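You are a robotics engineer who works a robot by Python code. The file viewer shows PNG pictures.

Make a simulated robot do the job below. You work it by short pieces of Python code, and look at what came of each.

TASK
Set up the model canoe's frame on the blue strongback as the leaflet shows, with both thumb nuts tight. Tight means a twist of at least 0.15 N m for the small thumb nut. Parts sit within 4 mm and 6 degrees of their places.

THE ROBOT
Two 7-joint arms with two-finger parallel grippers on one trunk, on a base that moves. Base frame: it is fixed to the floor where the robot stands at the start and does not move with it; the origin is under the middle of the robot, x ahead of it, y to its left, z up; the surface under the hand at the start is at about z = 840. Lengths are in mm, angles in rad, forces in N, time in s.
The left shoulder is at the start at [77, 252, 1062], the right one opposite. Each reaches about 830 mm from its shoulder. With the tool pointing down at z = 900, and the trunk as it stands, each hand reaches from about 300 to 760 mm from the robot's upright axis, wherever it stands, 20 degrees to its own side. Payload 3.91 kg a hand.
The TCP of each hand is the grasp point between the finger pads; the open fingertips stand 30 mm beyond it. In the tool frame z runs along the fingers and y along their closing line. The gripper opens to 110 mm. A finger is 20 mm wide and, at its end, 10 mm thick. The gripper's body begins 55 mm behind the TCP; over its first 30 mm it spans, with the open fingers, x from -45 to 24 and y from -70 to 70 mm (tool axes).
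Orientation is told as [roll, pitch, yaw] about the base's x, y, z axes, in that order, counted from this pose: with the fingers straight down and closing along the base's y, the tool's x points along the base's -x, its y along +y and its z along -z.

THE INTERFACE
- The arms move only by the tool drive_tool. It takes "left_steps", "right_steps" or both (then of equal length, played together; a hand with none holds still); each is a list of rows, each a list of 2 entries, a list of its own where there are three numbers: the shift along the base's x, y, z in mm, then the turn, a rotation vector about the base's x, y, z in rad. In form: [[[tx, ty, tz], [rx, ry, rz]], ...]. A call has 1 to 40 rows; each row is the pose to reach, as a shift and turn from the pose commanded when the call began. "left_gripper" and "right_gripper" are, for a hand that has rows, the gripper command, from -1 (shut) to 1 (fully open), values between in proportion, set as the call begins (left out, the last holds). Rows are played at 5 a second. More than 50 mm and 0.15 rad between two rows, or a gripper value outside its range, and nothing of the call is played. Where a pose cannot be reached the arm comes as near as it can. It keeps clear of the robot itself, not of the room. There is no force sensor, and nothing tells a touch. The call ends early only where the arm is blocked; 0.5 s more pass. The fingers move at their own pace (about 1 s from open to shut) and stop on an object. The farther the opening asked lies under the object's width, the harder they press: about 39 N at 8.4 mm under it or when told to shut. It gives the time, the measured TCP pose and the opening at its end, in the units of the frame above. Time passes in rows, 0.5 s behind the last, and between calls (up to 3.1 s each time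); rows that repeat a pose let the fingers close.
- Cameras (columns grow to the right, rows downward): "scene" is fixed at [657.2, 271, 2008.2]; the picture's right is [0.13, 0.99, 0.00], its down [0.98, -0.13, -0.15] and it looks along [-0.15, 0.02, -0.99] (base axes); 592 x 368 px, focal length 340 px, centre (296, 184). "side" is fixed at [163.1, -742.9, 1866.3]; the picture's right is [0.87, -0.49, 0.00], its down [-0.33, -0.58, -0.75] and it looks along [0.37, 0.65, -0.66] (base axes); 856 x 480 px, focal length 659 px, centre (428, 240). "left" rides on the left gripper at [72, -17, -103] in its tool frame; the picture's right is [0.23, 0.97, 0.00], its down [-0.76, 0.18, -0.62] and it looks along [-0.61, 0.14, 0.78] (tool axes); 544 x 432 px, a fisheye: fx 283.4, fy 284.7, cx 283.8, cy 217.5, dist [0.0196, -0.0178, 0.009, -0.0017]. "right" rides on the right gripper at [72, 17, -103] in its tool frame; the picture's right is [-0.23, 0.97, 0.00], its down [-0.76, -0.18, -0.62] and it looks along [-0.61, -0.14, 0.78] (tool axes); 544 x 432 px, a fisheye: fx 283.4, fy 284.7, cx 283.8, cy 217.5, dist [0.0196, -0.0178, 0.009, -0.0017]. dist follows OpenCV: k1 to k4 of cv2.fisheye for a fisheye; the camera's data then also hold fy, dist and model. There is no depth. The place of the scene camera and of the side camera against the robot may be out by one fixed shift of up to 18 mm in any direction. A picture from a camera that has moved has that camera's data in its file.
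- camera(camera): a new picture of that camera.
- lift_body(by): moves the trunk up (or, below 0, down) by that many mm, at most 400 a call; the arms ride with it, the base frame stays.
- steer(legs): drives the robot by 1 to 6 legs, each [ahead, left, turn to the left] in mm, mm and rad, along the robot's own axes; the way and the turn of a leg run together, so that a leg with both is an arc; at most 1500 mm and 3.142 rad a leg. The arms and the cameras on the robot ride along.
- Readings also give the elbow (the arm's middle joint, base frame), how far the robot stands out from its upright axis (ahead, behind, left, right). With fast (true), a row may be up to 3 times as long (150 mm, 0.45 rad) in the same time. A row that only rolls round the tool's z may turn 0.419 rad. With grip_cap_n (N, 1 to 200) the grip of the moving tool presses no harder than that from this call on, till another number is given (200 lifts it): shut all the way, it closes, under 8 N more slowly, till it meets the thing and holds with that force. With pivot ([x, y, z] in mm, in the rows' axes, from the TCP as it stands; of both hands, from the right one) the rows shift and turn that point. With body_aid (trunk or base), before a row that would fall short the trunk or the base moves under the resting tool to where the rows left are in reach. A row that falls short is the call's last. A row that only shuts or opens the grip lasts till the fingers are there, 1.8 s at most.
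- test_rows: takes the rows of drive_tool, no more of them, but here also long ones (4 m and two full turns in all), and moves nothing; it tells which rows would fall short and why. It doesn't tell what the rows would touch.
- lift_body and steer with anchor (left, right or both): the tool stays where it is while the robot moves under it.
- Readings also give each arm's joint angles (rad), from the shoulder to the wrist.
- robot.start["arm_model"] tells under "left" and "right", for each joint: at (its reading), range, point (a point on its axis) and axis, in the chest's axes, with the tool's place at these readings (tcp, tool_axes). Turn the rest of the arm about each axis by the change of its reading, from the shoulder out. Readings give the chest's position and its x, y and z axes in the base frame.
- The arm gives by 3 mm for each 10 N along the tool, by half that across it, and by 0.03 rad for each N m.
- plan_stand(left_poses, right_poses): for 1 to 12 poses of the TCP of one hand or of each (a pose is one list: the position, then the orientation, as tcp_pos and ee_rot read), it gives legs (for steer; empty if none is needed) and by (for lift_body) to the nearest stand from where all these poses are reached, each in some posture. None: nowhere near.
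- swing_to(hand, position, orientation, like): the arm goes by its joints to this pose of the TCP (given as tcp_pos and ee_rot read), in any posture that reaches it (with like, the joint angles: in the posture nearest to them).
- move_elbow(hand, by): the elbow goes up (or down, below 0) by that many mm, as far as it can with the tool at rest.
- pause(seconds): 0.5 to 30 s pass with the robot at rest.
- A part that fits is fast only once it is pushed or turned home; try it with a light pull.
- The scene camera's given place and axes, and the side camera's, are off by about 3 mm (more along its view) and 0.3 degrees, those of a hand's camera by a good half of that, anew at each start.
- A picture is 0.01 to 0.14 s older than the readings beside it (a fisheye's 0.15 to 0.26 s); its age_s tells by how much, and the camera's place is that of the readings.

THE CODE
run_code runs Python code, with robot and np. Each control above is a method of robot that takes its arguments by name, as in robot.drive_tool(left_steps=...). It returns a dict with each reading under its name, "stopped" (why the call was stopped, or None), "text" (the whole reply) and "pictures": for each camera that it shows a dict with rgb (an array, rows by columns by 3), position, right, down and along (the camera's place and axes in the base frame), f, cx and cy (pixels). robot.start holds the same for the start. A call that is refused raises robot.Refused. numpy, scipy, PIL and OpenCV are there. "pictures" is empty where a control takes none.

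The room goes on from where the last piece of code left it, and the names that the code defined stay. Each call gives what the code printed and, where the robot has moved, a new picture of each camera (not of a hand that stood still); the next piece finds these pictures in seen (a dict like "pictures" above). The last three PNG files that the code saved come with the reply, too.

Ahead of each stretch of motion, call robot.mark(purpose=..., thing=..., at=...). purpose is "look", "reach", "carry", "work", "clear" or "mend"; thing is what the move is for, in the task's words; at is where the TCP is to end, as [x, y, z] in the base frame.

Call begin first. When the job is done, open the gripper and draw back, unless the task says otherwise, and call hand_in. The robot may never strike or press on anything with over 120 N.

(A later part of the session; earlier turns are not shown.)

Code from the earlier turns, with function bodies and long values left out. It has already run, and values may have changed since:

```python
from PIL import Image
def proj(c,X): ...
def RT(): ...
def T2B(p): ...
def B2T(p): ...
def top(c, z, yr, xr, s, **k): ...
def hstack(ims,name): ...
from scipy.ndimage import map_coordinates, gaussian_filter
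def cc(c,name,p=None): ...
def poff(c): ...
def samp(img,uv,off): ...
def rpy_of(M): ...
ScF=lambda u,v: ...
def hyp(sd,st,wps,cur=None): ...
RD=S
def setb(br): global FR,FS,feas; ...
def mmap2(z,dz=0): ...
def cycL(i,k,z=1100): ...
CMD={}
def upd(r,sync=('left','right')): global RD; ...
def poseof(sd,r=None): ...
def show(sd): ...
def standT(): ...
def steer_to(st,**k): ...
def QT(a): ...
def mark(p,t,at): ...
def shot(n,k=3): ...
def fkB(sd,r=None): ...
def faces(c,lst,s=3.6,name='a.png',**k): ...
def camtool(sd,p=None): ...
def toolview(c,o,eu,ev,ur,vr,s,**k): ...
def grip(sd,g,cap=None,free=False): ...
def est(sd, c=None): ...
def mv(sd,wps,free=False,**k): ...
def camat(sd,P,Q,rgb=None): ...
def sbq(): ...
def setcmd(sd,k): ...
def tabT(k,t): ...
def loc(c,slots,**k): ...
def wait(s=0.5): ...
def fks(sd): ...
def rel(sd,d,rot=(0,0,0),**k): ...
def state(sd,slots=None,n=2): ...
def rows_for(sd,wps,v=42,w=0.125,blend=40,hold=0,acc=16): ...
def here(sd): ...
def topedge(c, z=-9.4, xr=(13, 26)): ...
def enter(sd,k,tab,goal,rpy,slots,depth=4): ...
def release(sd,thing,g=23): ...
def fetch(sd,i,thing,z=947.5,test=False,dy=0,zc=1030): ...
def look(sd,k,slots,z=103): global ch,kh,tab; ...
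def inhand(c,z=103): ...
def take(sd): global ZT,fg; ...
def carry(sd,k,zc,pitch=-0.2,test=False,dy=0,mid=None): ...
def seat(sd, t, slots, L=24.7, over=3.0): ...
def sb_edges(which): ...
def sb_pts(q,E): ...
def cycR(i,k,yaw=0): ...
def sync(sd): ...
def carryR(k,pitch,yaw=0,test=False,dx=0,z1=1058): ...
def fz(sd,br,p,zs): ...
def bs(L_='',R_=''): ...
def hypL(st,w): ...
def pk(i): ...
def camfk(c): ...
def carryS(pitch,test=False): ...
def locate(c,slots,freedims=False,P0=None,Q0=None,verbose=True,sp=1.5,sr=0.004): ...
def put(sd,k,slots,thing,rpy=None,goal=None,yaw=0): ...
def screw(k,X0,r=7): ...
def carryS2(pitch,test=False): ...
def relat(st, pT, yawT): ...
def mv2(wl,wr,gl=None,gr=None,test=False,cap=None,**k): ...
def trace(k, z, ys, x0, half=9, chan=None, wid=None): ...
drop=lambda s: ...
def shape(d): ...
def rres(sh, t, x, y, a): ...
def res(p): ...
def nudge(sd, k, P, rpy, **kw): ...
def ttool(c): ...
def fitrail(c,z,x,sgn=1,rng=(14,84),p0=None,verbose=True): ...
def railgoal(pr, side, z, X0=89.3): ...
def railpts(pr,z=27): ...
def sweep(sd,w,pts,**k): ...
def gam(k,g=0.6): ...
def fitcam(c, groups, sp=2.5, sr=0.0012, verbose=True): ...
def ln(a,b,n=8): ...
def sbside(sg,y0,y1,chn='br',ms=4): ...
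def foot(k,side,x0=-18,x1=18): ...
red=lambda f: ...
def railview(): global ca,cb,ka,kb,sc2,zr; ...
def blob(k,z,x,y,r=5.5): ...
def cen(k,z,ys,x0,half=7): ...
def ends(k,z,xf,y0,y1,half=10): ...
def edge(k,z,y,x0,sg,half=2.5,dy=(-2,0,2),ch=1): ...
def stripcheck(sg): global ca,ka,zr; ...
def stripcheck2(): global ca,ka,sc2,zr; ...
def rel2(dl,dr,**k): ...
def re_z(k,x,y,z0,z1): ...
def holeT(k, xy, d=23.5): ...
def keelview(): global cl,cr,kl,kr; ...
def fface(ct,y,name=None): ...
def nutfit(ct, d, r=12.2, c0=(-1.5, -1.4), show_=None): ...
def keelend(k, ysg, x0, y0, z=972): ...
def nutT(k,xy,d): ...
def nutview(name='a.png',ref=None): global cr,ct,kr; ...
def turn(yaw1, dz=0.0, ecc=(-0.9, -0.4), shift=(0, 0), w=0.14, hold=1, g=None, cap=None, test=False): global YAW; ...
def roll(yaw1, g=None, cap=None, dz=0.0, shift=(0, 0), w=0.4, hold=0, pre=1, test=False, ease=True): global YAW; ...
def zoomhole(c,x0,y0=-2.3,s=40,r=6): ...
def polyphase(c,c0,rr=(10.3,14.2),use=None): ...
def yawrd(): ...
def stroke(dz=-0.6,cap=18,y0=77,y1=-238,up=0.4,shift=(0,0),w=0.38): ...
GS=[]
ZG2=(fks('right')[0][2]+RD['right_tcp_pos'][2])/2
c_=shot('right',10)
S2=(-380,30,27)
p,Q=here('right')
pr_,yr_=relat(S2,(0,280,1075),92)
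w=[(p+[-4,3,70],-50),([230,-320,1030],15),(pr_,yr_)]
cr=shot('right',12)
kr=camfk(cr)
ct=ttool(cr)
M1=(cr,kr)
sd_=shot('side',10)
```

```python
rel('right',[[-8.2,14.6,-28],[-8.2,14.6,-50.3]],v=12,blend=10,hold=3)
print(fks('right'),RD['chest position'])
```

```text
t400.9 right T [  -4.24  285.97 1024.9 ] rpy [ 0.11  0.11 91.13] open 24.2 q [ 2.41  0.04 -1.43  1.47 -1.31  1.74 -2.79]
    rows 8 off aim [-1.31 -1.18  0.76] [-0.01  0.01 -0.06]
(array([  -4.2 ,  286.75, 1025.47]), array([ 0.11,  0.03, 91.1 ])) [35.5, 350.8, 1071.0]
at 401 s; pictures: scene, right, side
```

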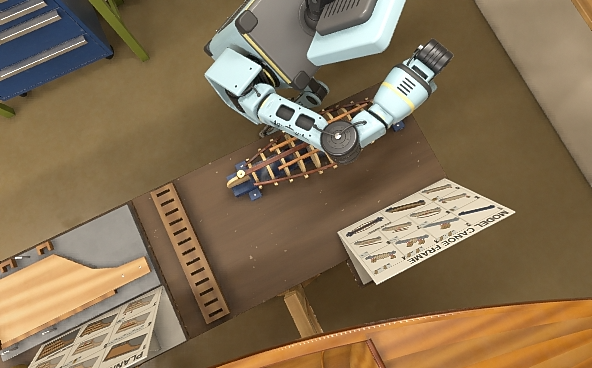

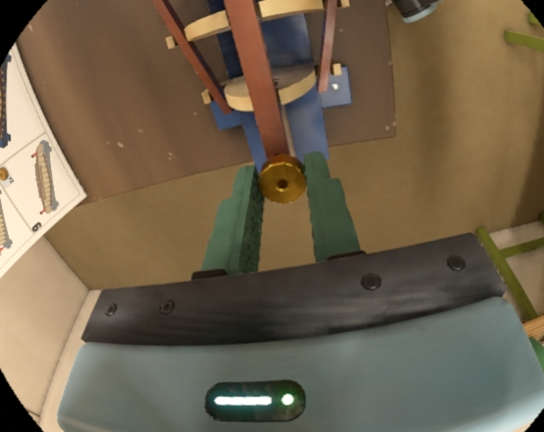

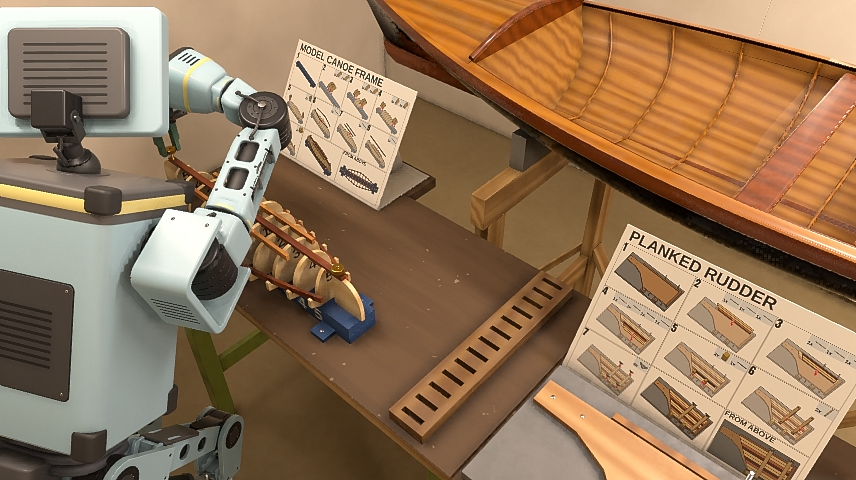

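```python
def nutT2(k,xy=(-1.8,-1.5)): return B2T(T2B(k['P'])+k['Q']@np.array([xy[0],xy[1],33.]))
def edgeY(k,z,x,y0,sg,half=2.5,dx=(-1,0,1),ch=1):
    img=k['rgb'].astype(float)[...,ch]; ys=np.arange(y0-half,y0+half,0.05)
    X=T2B(np.stack(np.broadcast_arrays(x+np.array(dx,float)[:,None],ys[None],z),-1)); pr=samp(img,proj(k,X),poff(k)).mean(0)
    g=sg*np.gradient(gaussian_filter(pr,4)); w=np.clip(g-0.6*g.max(),0,None); return (w*ys).sum()/w.sum()
def refs(k):
    xs=np.array([[edge(k,972.5,y,x,s,ch=0,half=3) for x,s in ((-7.6,1),(6.6,-1))] for y in (263,268)])
    ys=np.array([[edgeY(k,966,x,y,s,half=3.5) for y,s in ((258.8,-1),)] for x in (-11,10)])
    return xs.mean(1).mean(),ys.mean(),xs.ravel(),ys.ravel()
cr=shot('right',12); kr=camfk(cr); print(kr['P'],nutT2(kr)); print(refs(M1[1])); print(refs(kr))
hstack([top(gam(k,.8),972,(240,300),(-25,20),12,grid=1,lab=5) for k in (M1[1],kr)],'a.png')
```

```text
[  -4.18  286.27 1025.5 ] [ -2.78 288.08 992.5 ]
(np.float64(-0.35604405937096617), np.float64(258.54474702539073), array([-7.37,  6.58, -7.26,  6.63]), array([258.55, 258.54]))
(np.float64(-0.5211953534420537), np.float64(258.5892157316024), array([-7.28,  7.48, -9.39,  7.1 ]), array([258.68, 258.5 ]))
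at 401 s; pictures: a.png
```

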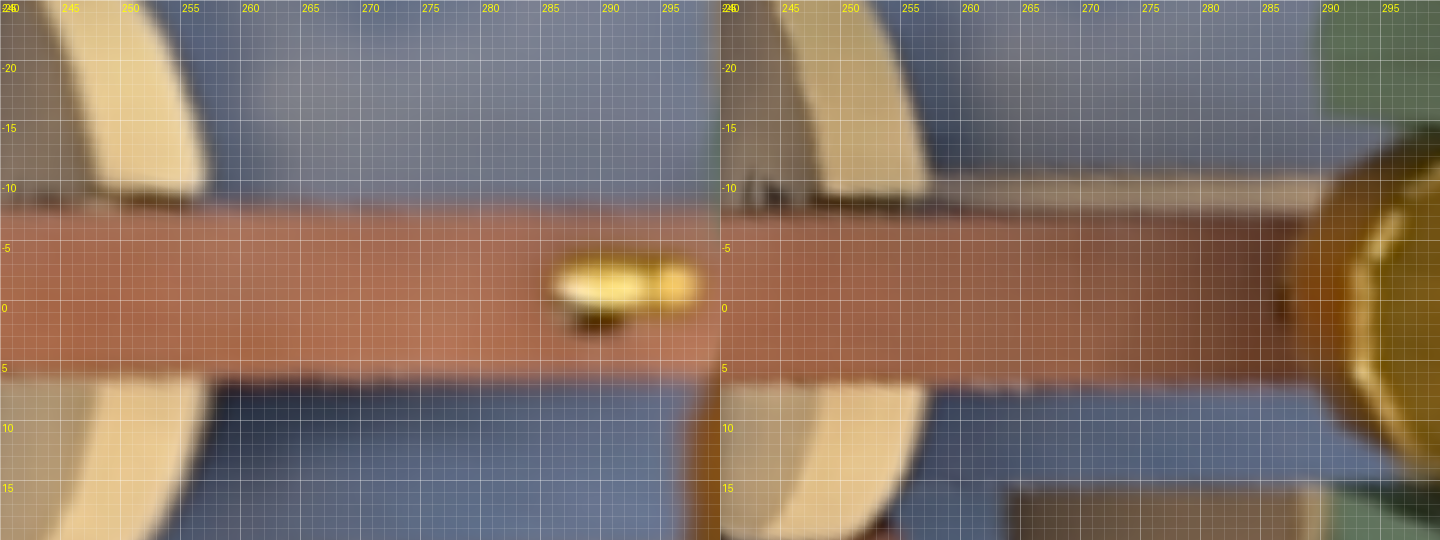

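```python
mark('work','second thumb nut',[-2.5,287,1005])
z0=(fks('right')[0][2]+RD['right_tcp_pos'][2])/2
rel('right',[[0.9,0.6,-1.5],[0.9,0.6,-8.5]],v=2.2,blend=0.8,hold=1)
z1=(fks('right')[0][2]+RD['right_tcp_pos'][2])/2; print(fks('right'),z0-z1)
if z0-z1>7.2:
    rel('right',[0,0,-7.5],v=3,hold=1); z2=(fks('right')[0][2]+RD['right_tcp_pos'][2])/2; print(fks('right'),z1-z2,here('right')[0])
```

```text
t402.0 right T [  -1.7   287.53 1015.4 ] rpy [ 0.11  0.11 91.13] open 24.2 q [ 2.39  0.03 -1.44  1.47 -1.32  1.73 -2.79]
    rows 5 off aim [ 0.33 -0.22 -0.24] [-0.01  0.01 -0.06]
(array([  -2.1 ,  288.91, 1015.07]), array([ 0.12,  0.06, 91.04])) 9.948661924291855
t403.1 right T [  -2.55  288.14 1012.1 ] rpy [ 0.11  0.11 91.13] open 24.2 q [ 2.39  0.04 -1.44  1.48 -1.33  1.72 -2.79]
    rows 4 off aim [-0.52  0.39  3.96] [-0.01  0.01 -0.06]
(array([  -1.35,  287.33, 1011.28]), array([ 0.05, -0.08, 91.14])) 3.5480991905224073 [  -2.02  287.75 1008.14]
at 403 s; pictures: scene, right, side
```

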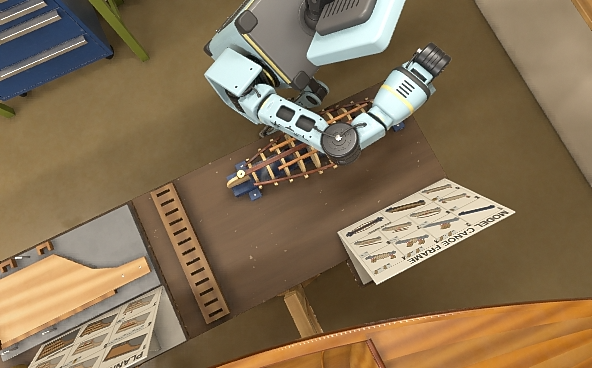

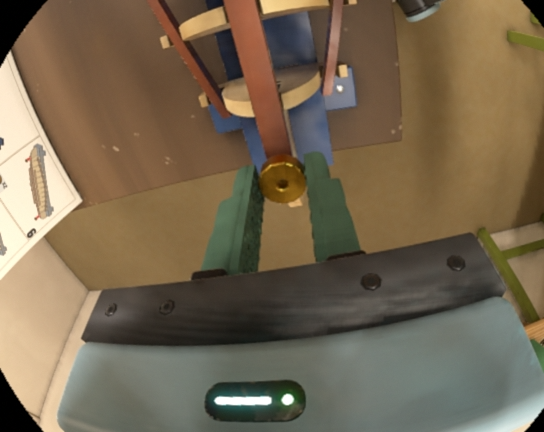

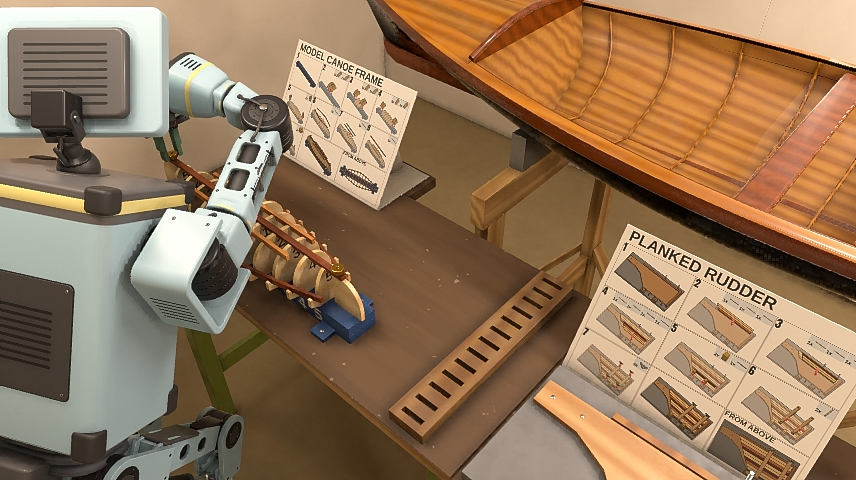

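```python
prev=cr; nutview(ref=prev); print(nutT2(kr),refs(kr))
top(gam(kr,.8),972,(240,315),(-25,20),14,grid=1,lab=5,name='b.png')
```

```text
[  -1.69  287.71 1011.99] (array([  -1.35,  287.33, 1011.28]), array([ 0.05, -0.08, 91.14])) cmd [  -2.02  287.75 1008.14] 24.2 -2.791
[ -0.25 289.58 978.99] (np.float64(-0.608584199140479), np.float64(259.7259791625276), array([-8.94,  7.69, -8.75,  7.56]), array([259.56, 259.89]))
at 403 s; pictures: a.png, b.png
```

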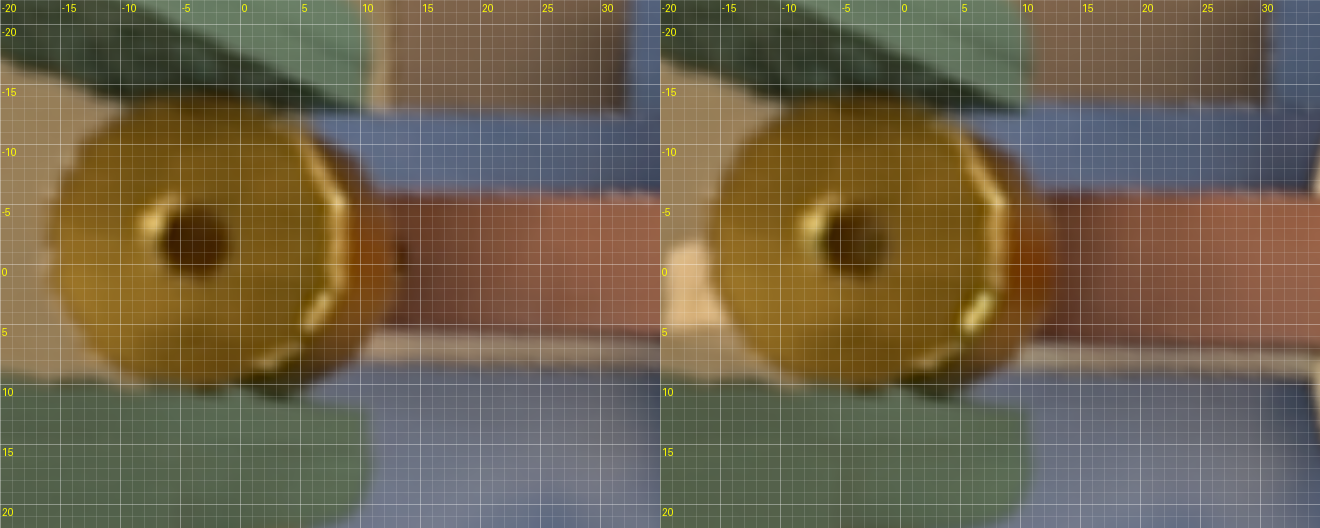

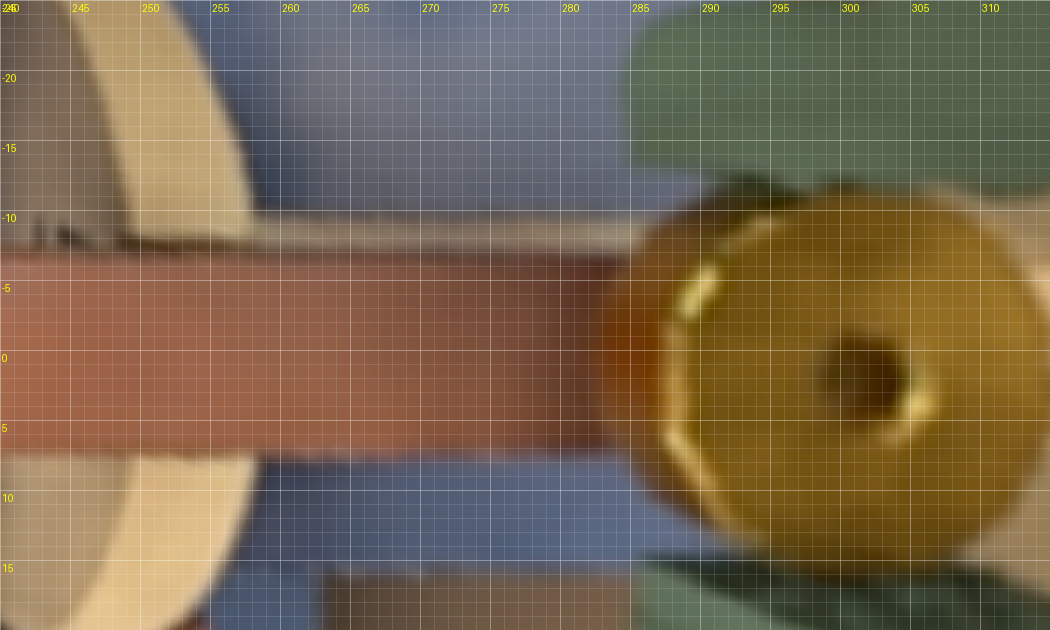

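```python
YAW=float(np.degrees(rpy_of(RT().T@CMD['right'][1]))[2]); print(YAW,roll(YAW-330,dz=1.3,w=0.33,test=True))
Y0=YAW
roll(Y0-330,dz=1.3,w=0.33,hold=2)
b=shot('right',10); print(polyphase(b,(-4,-2.0)))
hstack([top(gam(ttool(c),.8),-23.4,(-23,22),(-22,20),15,grid=1,lab=5) for c in (cr,b)],'a.png'); GS.append((cr,b))
```

```text
91.19478566670598 (20, 'every row is in reach')
t407.5 rows 22 cmd [  -2.02  287.75 1009.44] -238.80521433329403 fk [   0.13  286.87 1010.28] [  0.42   0.01 120.82] tcp [  -0.78  288.06 1010.1 ] yaw 120.93 open 24.2 j7 2.777
(array([-6.94, -2.41]), np.float64(13.885785868415264), np.float64(-7.004472347123848), np.float64(0.034164529851495075))
at 408 s; pictures: scene, right, side, a.png
```

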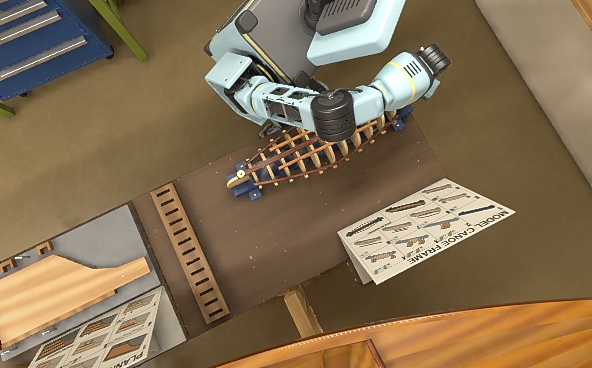

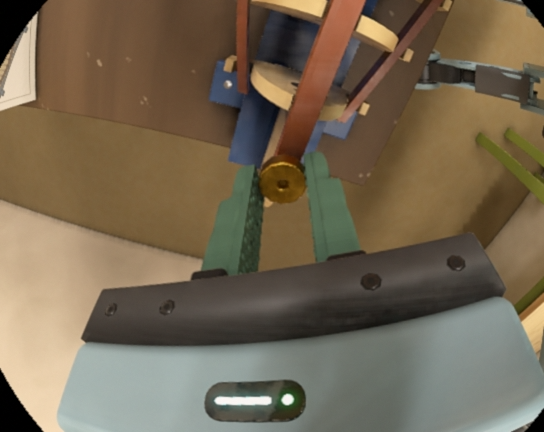

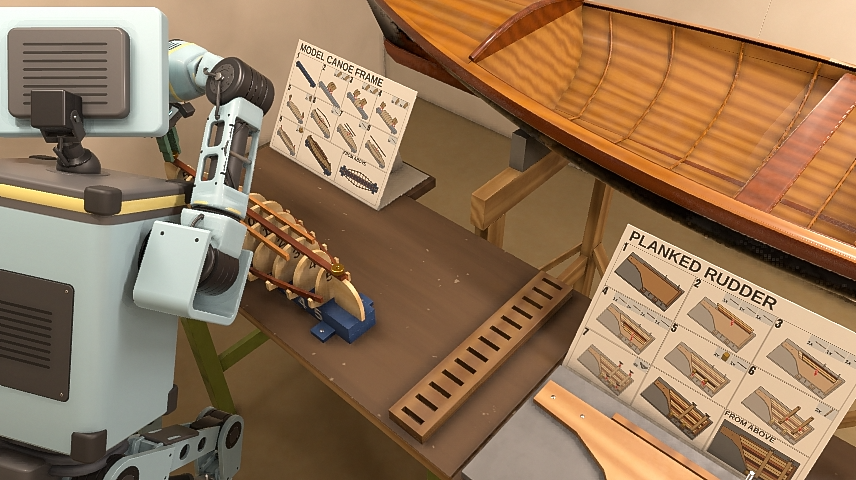

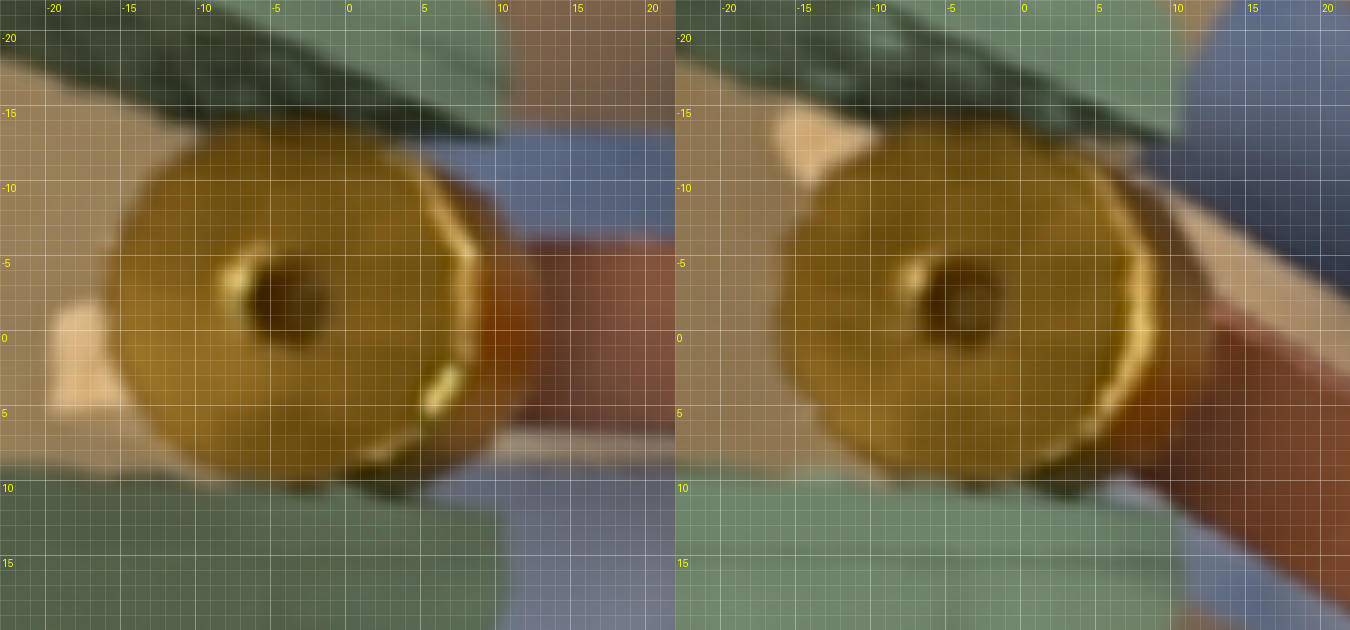

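```python
def stroke2(y0,up=0.,dz=-0.7,cap=20,shift=(0,0),y1=None):
    y1=Y0-330 if y1 is None else y1
    roll(y0,g=40,dz=up,shift=shift,hold=0)
    a=shot('right',8)
    roll(y1,g=0,cap=cap,dz=dz,w=0.38,hold=1)
    b=shot('right',10); print('   lag %.2f'%((((yawrd()[0]+yawrd()[1])/2-y1+180)%360)-180),'open',RD['right_opening'])
    GS.append((a,b)); return a,b
a,b=stroke2(Y0,up=-1.2,shift=(0.3,0))
ims=[a,b]
if RD['right_opening']>20:
    a,b=stroke2(Y0-15,up=-0.5); ims+=[a,b]
hstack([top(gam(ttool(c),.7),-23.4,(-21,13),(-19,16),11,grid=1,lab=5) for c in ims],'a.png')
```

```text
t411.8 rows 18 cmd [  -1.72  287.75 1008.24] 91.19478566670598 fk [  -1.29  287.67 1007.89] [ 0.14 -0.08 91.44] tcp [  -0.4   287.93 1007.7 ] yaw 91.36 open 40.2 j7 -2.779
t416.6 rows 20 cmd [  -1.72  287.75 1007.54] -238.80521433329403 fk [  -1.18  286.96 1007.2 ] [  0.55   0.12 120.84] tcp [  -1.44  288.61 1008.2 ] yaw 120.87 open 22.4 j7 2.779
   lag -0.34 open 22.4
t420.6 rows 17 cmd [  -1.72  287.75 1007.04] 76.19478566670598 fk [  -1.37  288.12 1006.27] [ 0.09 -0.1  76.35] tcp [  -1.    288.35 1008.4 ] yaw 76.41 open 39.2 j7 -2.52
t425.4 rows 19 cmd [  -1.72  287.75 1006.34] -238.80521433329403 fk [  -1.32  287.77 1006.72] [  0.53   0.14 121.3 ] tcp [  -1.63  288.67 1007.7 ] yaw 121.39 open 22.5 j7 2.78
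   lag 0.15 open 22.5
at 425 s; pictures: scene, right, side, a.png
```

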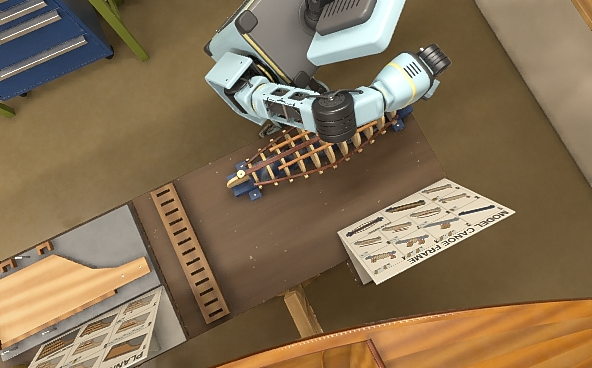

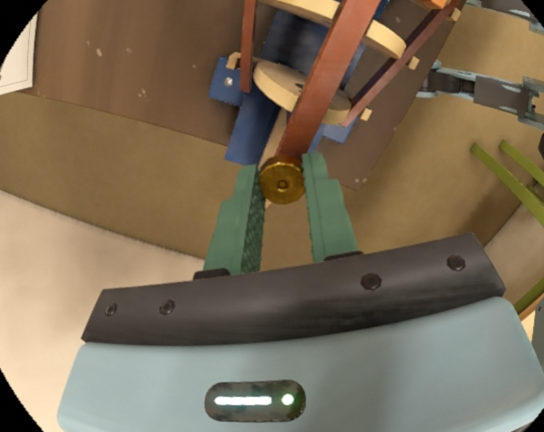

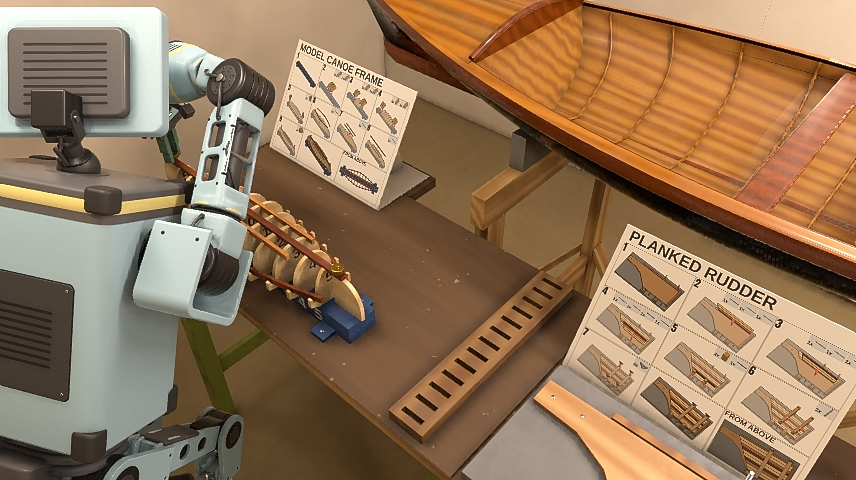

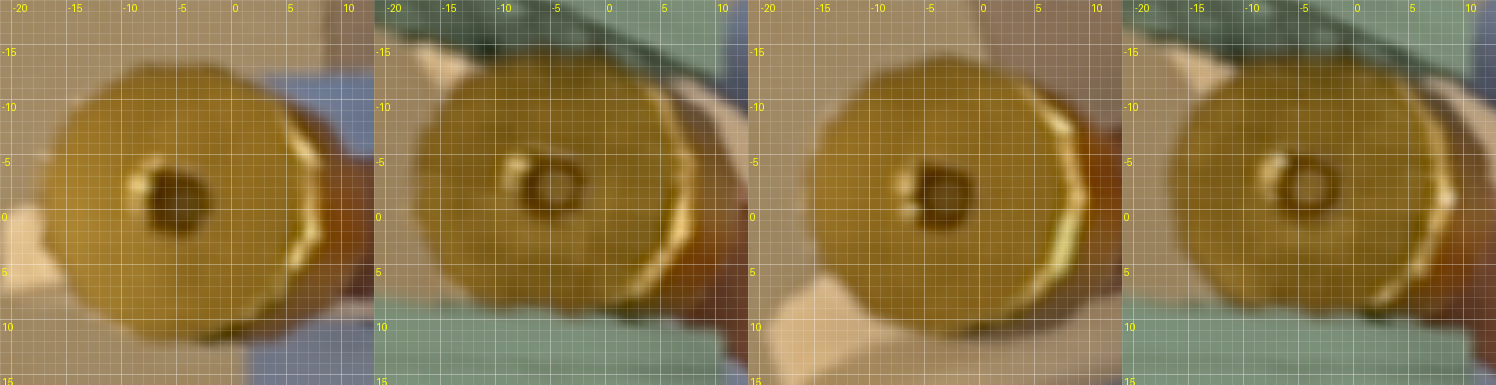

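```python
a,b=stroke2(Y0-15,up=-0.3)
hstack([top(gam(ttool(c),.7),-23.4,(-21,13),(-19,16),16,grid=1,lab=5) for c in (a,b)],'a.png')
```

```text
t429.5 rows 17 cmd [  -1.72  287.75 1006.04] 76.19478566670598 fk [  -1.01  288.34 1006.62] [ 0.39 -0.13 76.43] tcp [  -0.33  288.44 1007.6 ] yaw 76.35 open 40.5 j7 -2.522
t434.3 rows 19 cmd [  -1.72  287.75 1005.34] -238.80521433329403 fk [  -2.32  287.6  1006.87] [  0.31   0.03 120.96] tcp [  -1.15  289.14 1005.  ] yaw 121.04 open 22.7 j7 2.782
   lag -0.20 open 22.7
at 434 s; pictures: scene, side, a.png
```

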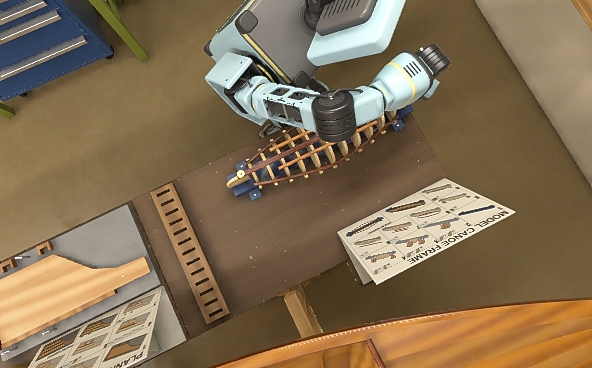

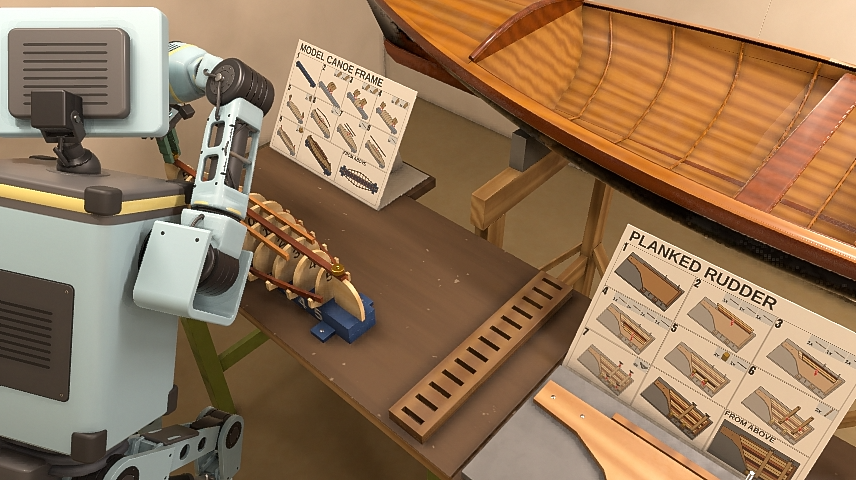

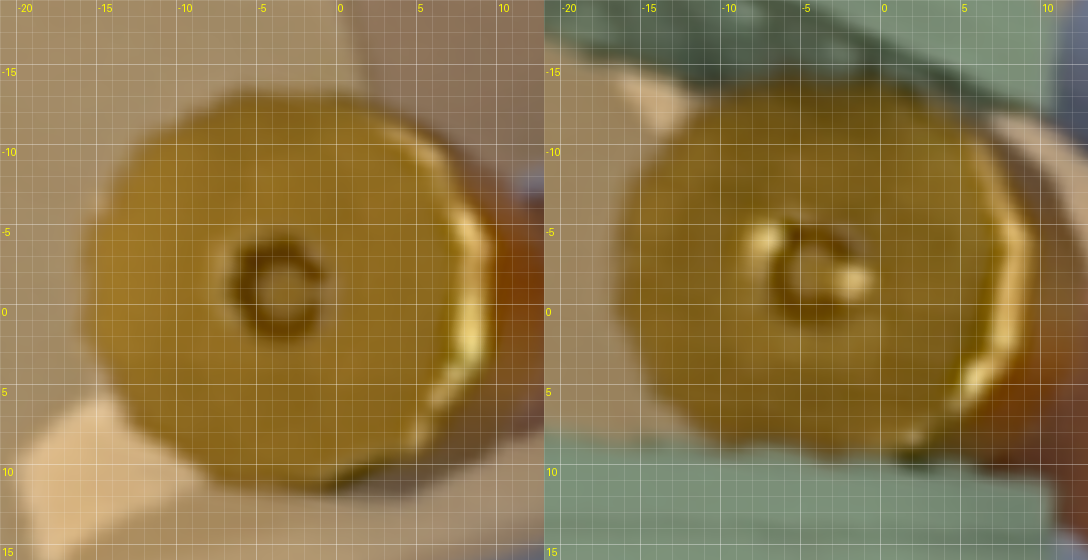

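```python
roll(Y0-15,g=40,dz=0.2,hold=0)
a=shot('right',8)
def lagnow(): return (((yawrd()[0]+yawrd()[1])/2-YAW+180)%360)-180
roll(YAW-110,g=0,cap=30,dz=-0.4,w=0.3,hold=0); o0=RD['right_opening']; print('   lag %.2f'%lagnow(),o0)
while RD['right_opening']<23.0 and lagnow()<0.4 and YAW-38>Y0-338:
    roll(YAW-38,w=0.17,hold=0,ease=False); print('   lag %.2f'%lagnow(),RD['right_opening'])
b=shot('right',10)
hstack([top(gam(ttool(c),.7),-23.4,(-21,13),(-19,16),16,grid=1,lab=5) for c in (a,b)],'a.png')
```

```text
t438.3 rows 17 cmd [  -1.72  287.75 1005.54] 76.19478566670598 fk [  -0.43  287.57 1007.38] [ 0.18  0.09 76.24] tcp [  -1.02  288.89 1008.  ] yaw 76.35 open 40.6 j7 -2.52
t441.7 rows 10 cmd [  -1.72  287.75 1005.14] -33.80521433329402 fk [  -0.69  285.91 1006.14] [ -0.4   -0.3  -34.18] tcp [  -1.8   286.62 1006.5 ] yaw -34.17 open 22.3 j7 -0.613
   lag -0.37 22.3
t442.9 rows 4 cmd [  -1.72  287.75 1005.14] -71.80521433329402 fk [  -1.97  284.71 1006.1 ] [ -0.24  -0.23 -71.65] tcp [  -2.42  284.18 1006.9 ] yaw -71.76 open 22.3 j7 0.03
   lag 0.10 22.3
t444.1 rows 4 cmd [  -1.72  287.75 1005.14] -109.80521433329402 fk [  -1.42  285.45 1006.05] [  -0.2    -0.69 -109.21] tcp [  -1.81  284.72 1007.6 ] yaw -109.34 open 22.5 j7 0.663
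   lag 0.53 22.5
at 444 s; pictures: scene, right, side, a.png
```

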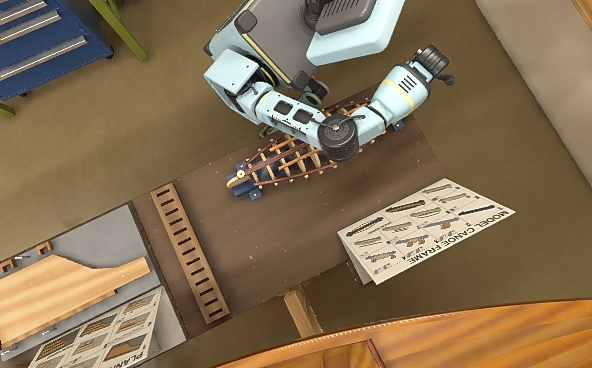

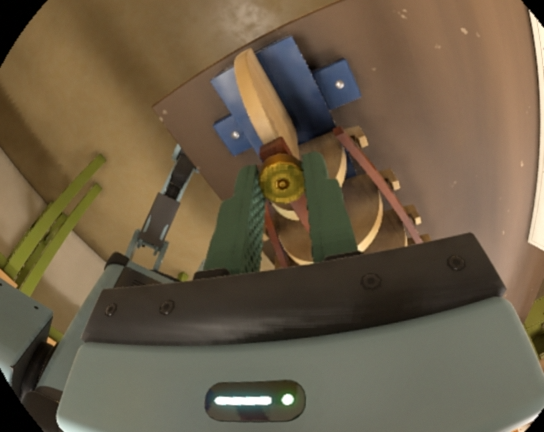

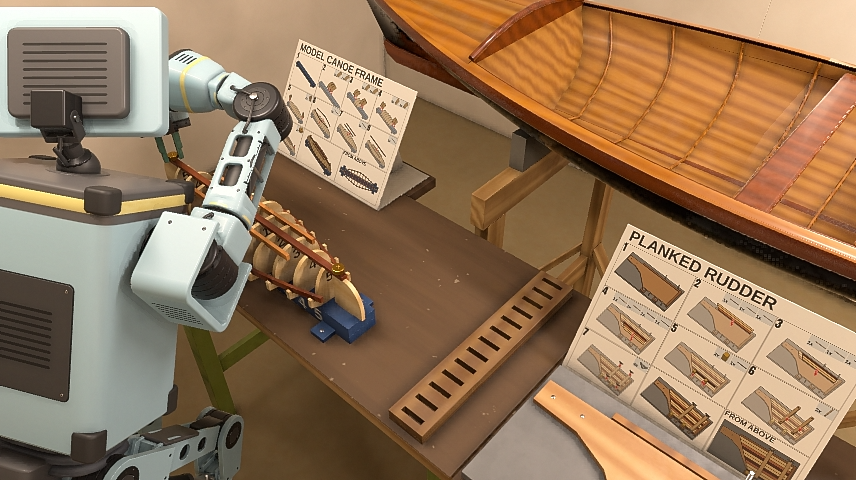

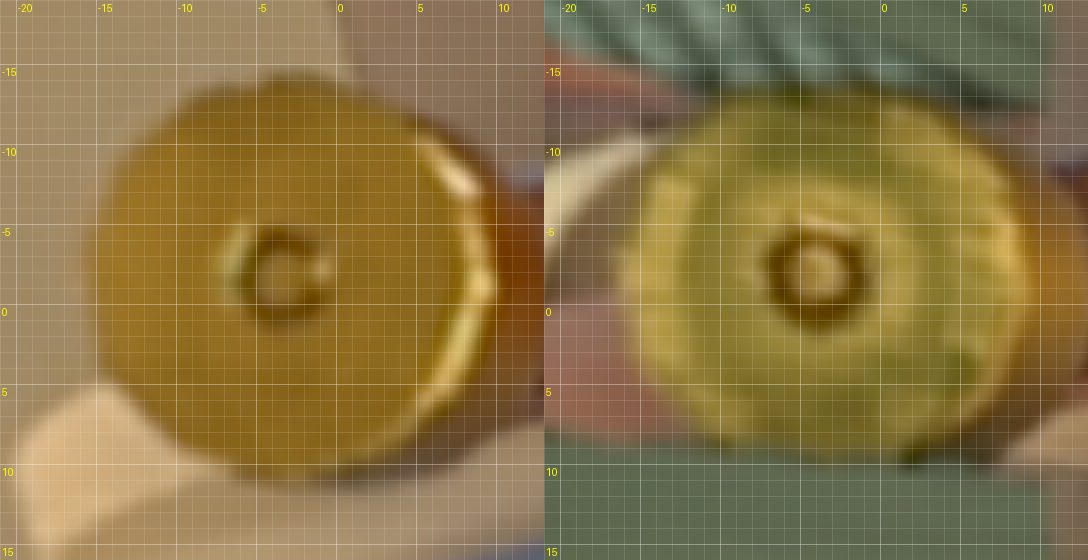

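```python
roll(YAW-18,w=0.07,hold=2,ease=False,shift=(0,-1.5)); print('   lag %.2f'%lagnow(),RD['right_opening'])
b2=shot('right',12)
hstack([top(gam(ttool(c),.8),-23.4,(-21,13),(-19,16),16,grid=0) for c in (b,b2)],'a.png')
print(polyphase(b,(-4,-2)),polyphase(b2,(-4,-2)))
```

```text
t445.5 rows 7 cmd [  -1.72  286.25 1005.14] -127.80521433329402 fk [  -1.7   286.31 1005.98] [  -0.13   -0.5  -127.06] tcp [  -1.77  286.39 1006.5 ] yaw -127.05 open 23.6 j7 0.958
   lag 0.75 23.6
(array([-3.31, -1.73]), np.float64(12.071355911888528), np.float64(4.13212828814986), np.float64(0.19975641718629428)) (array([-5.  , -1.81]), np.float64(12.376070991013), np.float64(-3.3183719519705903), np.float64(0.11189023095515262))
at 446 s; pictures: scene, right, side, a.png
```

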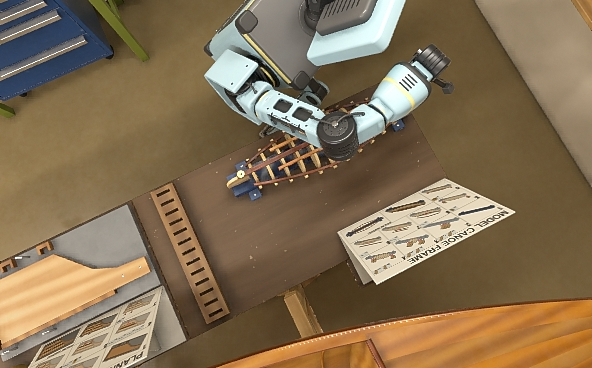

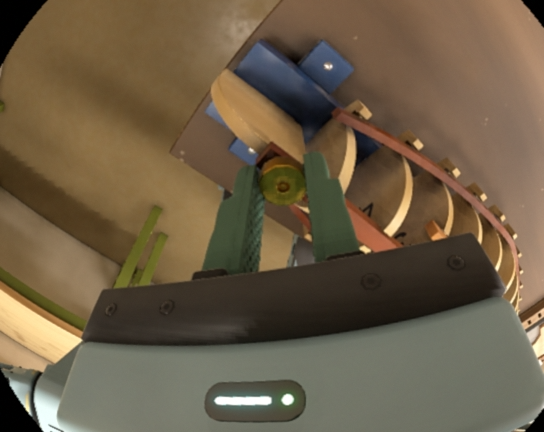

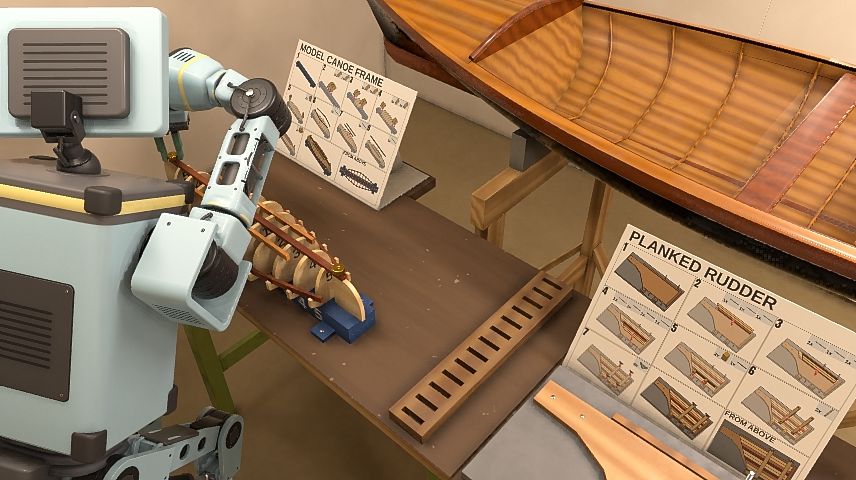

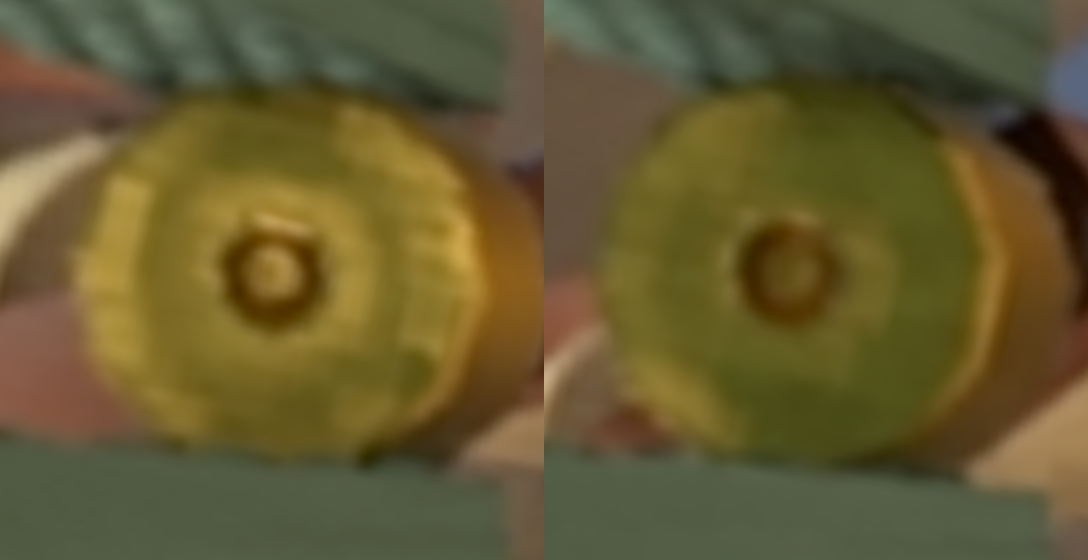

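```python
p,Q=here('right')
w=[(p+[0,0,55],Q),([-75,330,1105],-120)]
print(mv('right',w,test=True,blend=25))
mark('clear','second thumb nut',[-75,330,1105])
y_=yawrd(); roll(YAW,g=50,cap=200); print('spring back',y_[0]-yawrd()[0],y_[1]-yawrd()[1],yawrd()[2]-y_[2])
mv('right',w,blend=25,g=70,hold=1)
```

```text
(6, 'every row is in reach')
t446.1 rows 1 cmd [  -1.72  286.25 1005.14] -127.80521433329402 fk [  -0.71  285.32 1005.72] [  -0.28   -0.09 -128.04] tcp [  -0.64  285.06 1007.5 ] yaw -128.08 open 50.3 j7 0.977
spring back 0.9837323237653379 1.031324031235485 0.019000000000000017
t447.7 right T [ -73.96  329.06 1104.8 ] rpy [   0.29    0.06 -120.06] open 69.4 q [ 2.7  -0.18 -1.5   1.22 -1.04  1.72  0.87]
    rows 7 off aim [ 1.04 -0.94 -0.2 ] [-0.09 -0.28 -0.06]
at 448 s; pictures: scene, right, side
```

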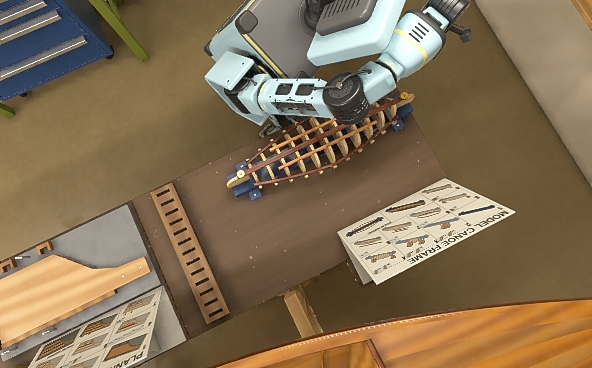

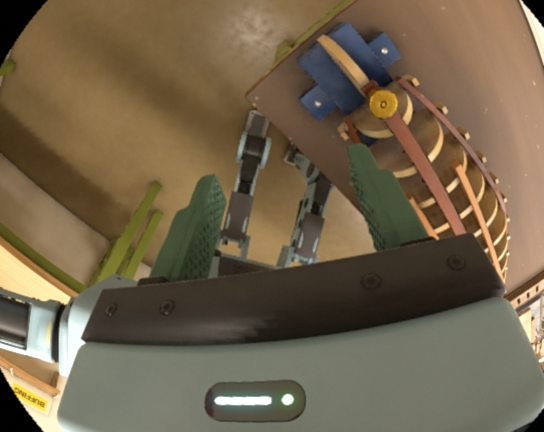

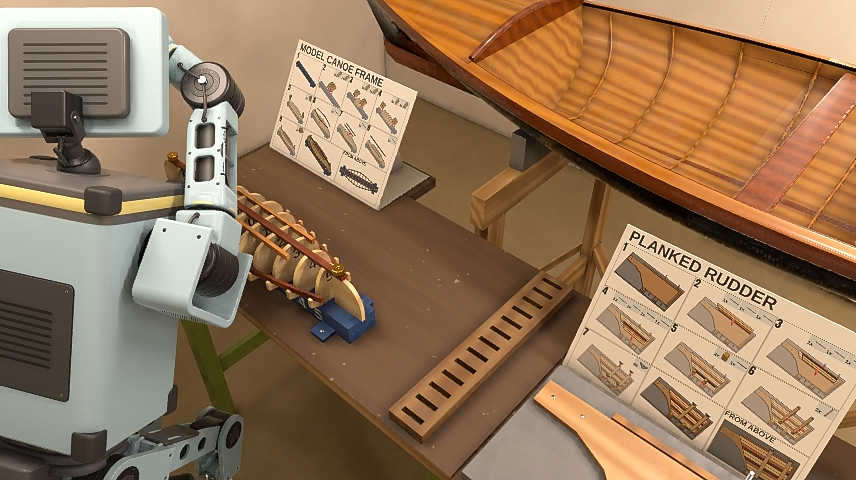

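```python
cr=shot('right',12); kr=camfk(cr); sc=cc(shot('scene',12),'scene'); sd_=shot('side',12)
top(sc,972,(-360,360),(-130,130),2.2,grid=10,name='a.png')
top(gam(kr,.8),972,(60,360),(-110,110),4.2,grid=10,lab=50,name='b.png')
Image.fromarray(sd_['rgb'][110:370,130:450]).resize((1280,1040),Image.LANCZOS).save('c.png')
print(RD['text'])
```

```text
t: 447.7
left_tcp_pos: [-54.2, 972.3, 1086.4]
left_ee_rot: [-0.003, -0.002, -0.955]
left_opening: 30.0
left_joint angles: [-0.122, 1.871, 1.136, 1.593, 1.836, -1.983, -1.422]
left_elbow: [-290.0, 818.9, 1147.3]
right_tcp_pos: [187.5, 692.2, 1104.8]
right_ee_rot: [0.005, 0.001, -1.767]
right_opening: 69.4
right_joint angles: [2.698, -0.18, -1.497, 1.216, -1.04, 1.723, 0.871]
right_elbow: [352.8, 440.6, 1236.6]
right joints allow a turn about the tool's z of: [0.698, -0.349]
trunk travel left (down, up): [-323.0, 191.0]
robot x, y, heading: [-4.0, 308.1, 0.788]
stands out: [504.0, 312.0, 627.0, 316.0]
chest position: [36.0, 350.4, 1069.8]
chest axes: [[0.5946, 0.5997, -0.5355], [-0.7101, 0.7041, 0.0], [0.3771, 0.3803, 0.8445]]
at 448 s; pictures: a.png, b.png, c.png
```

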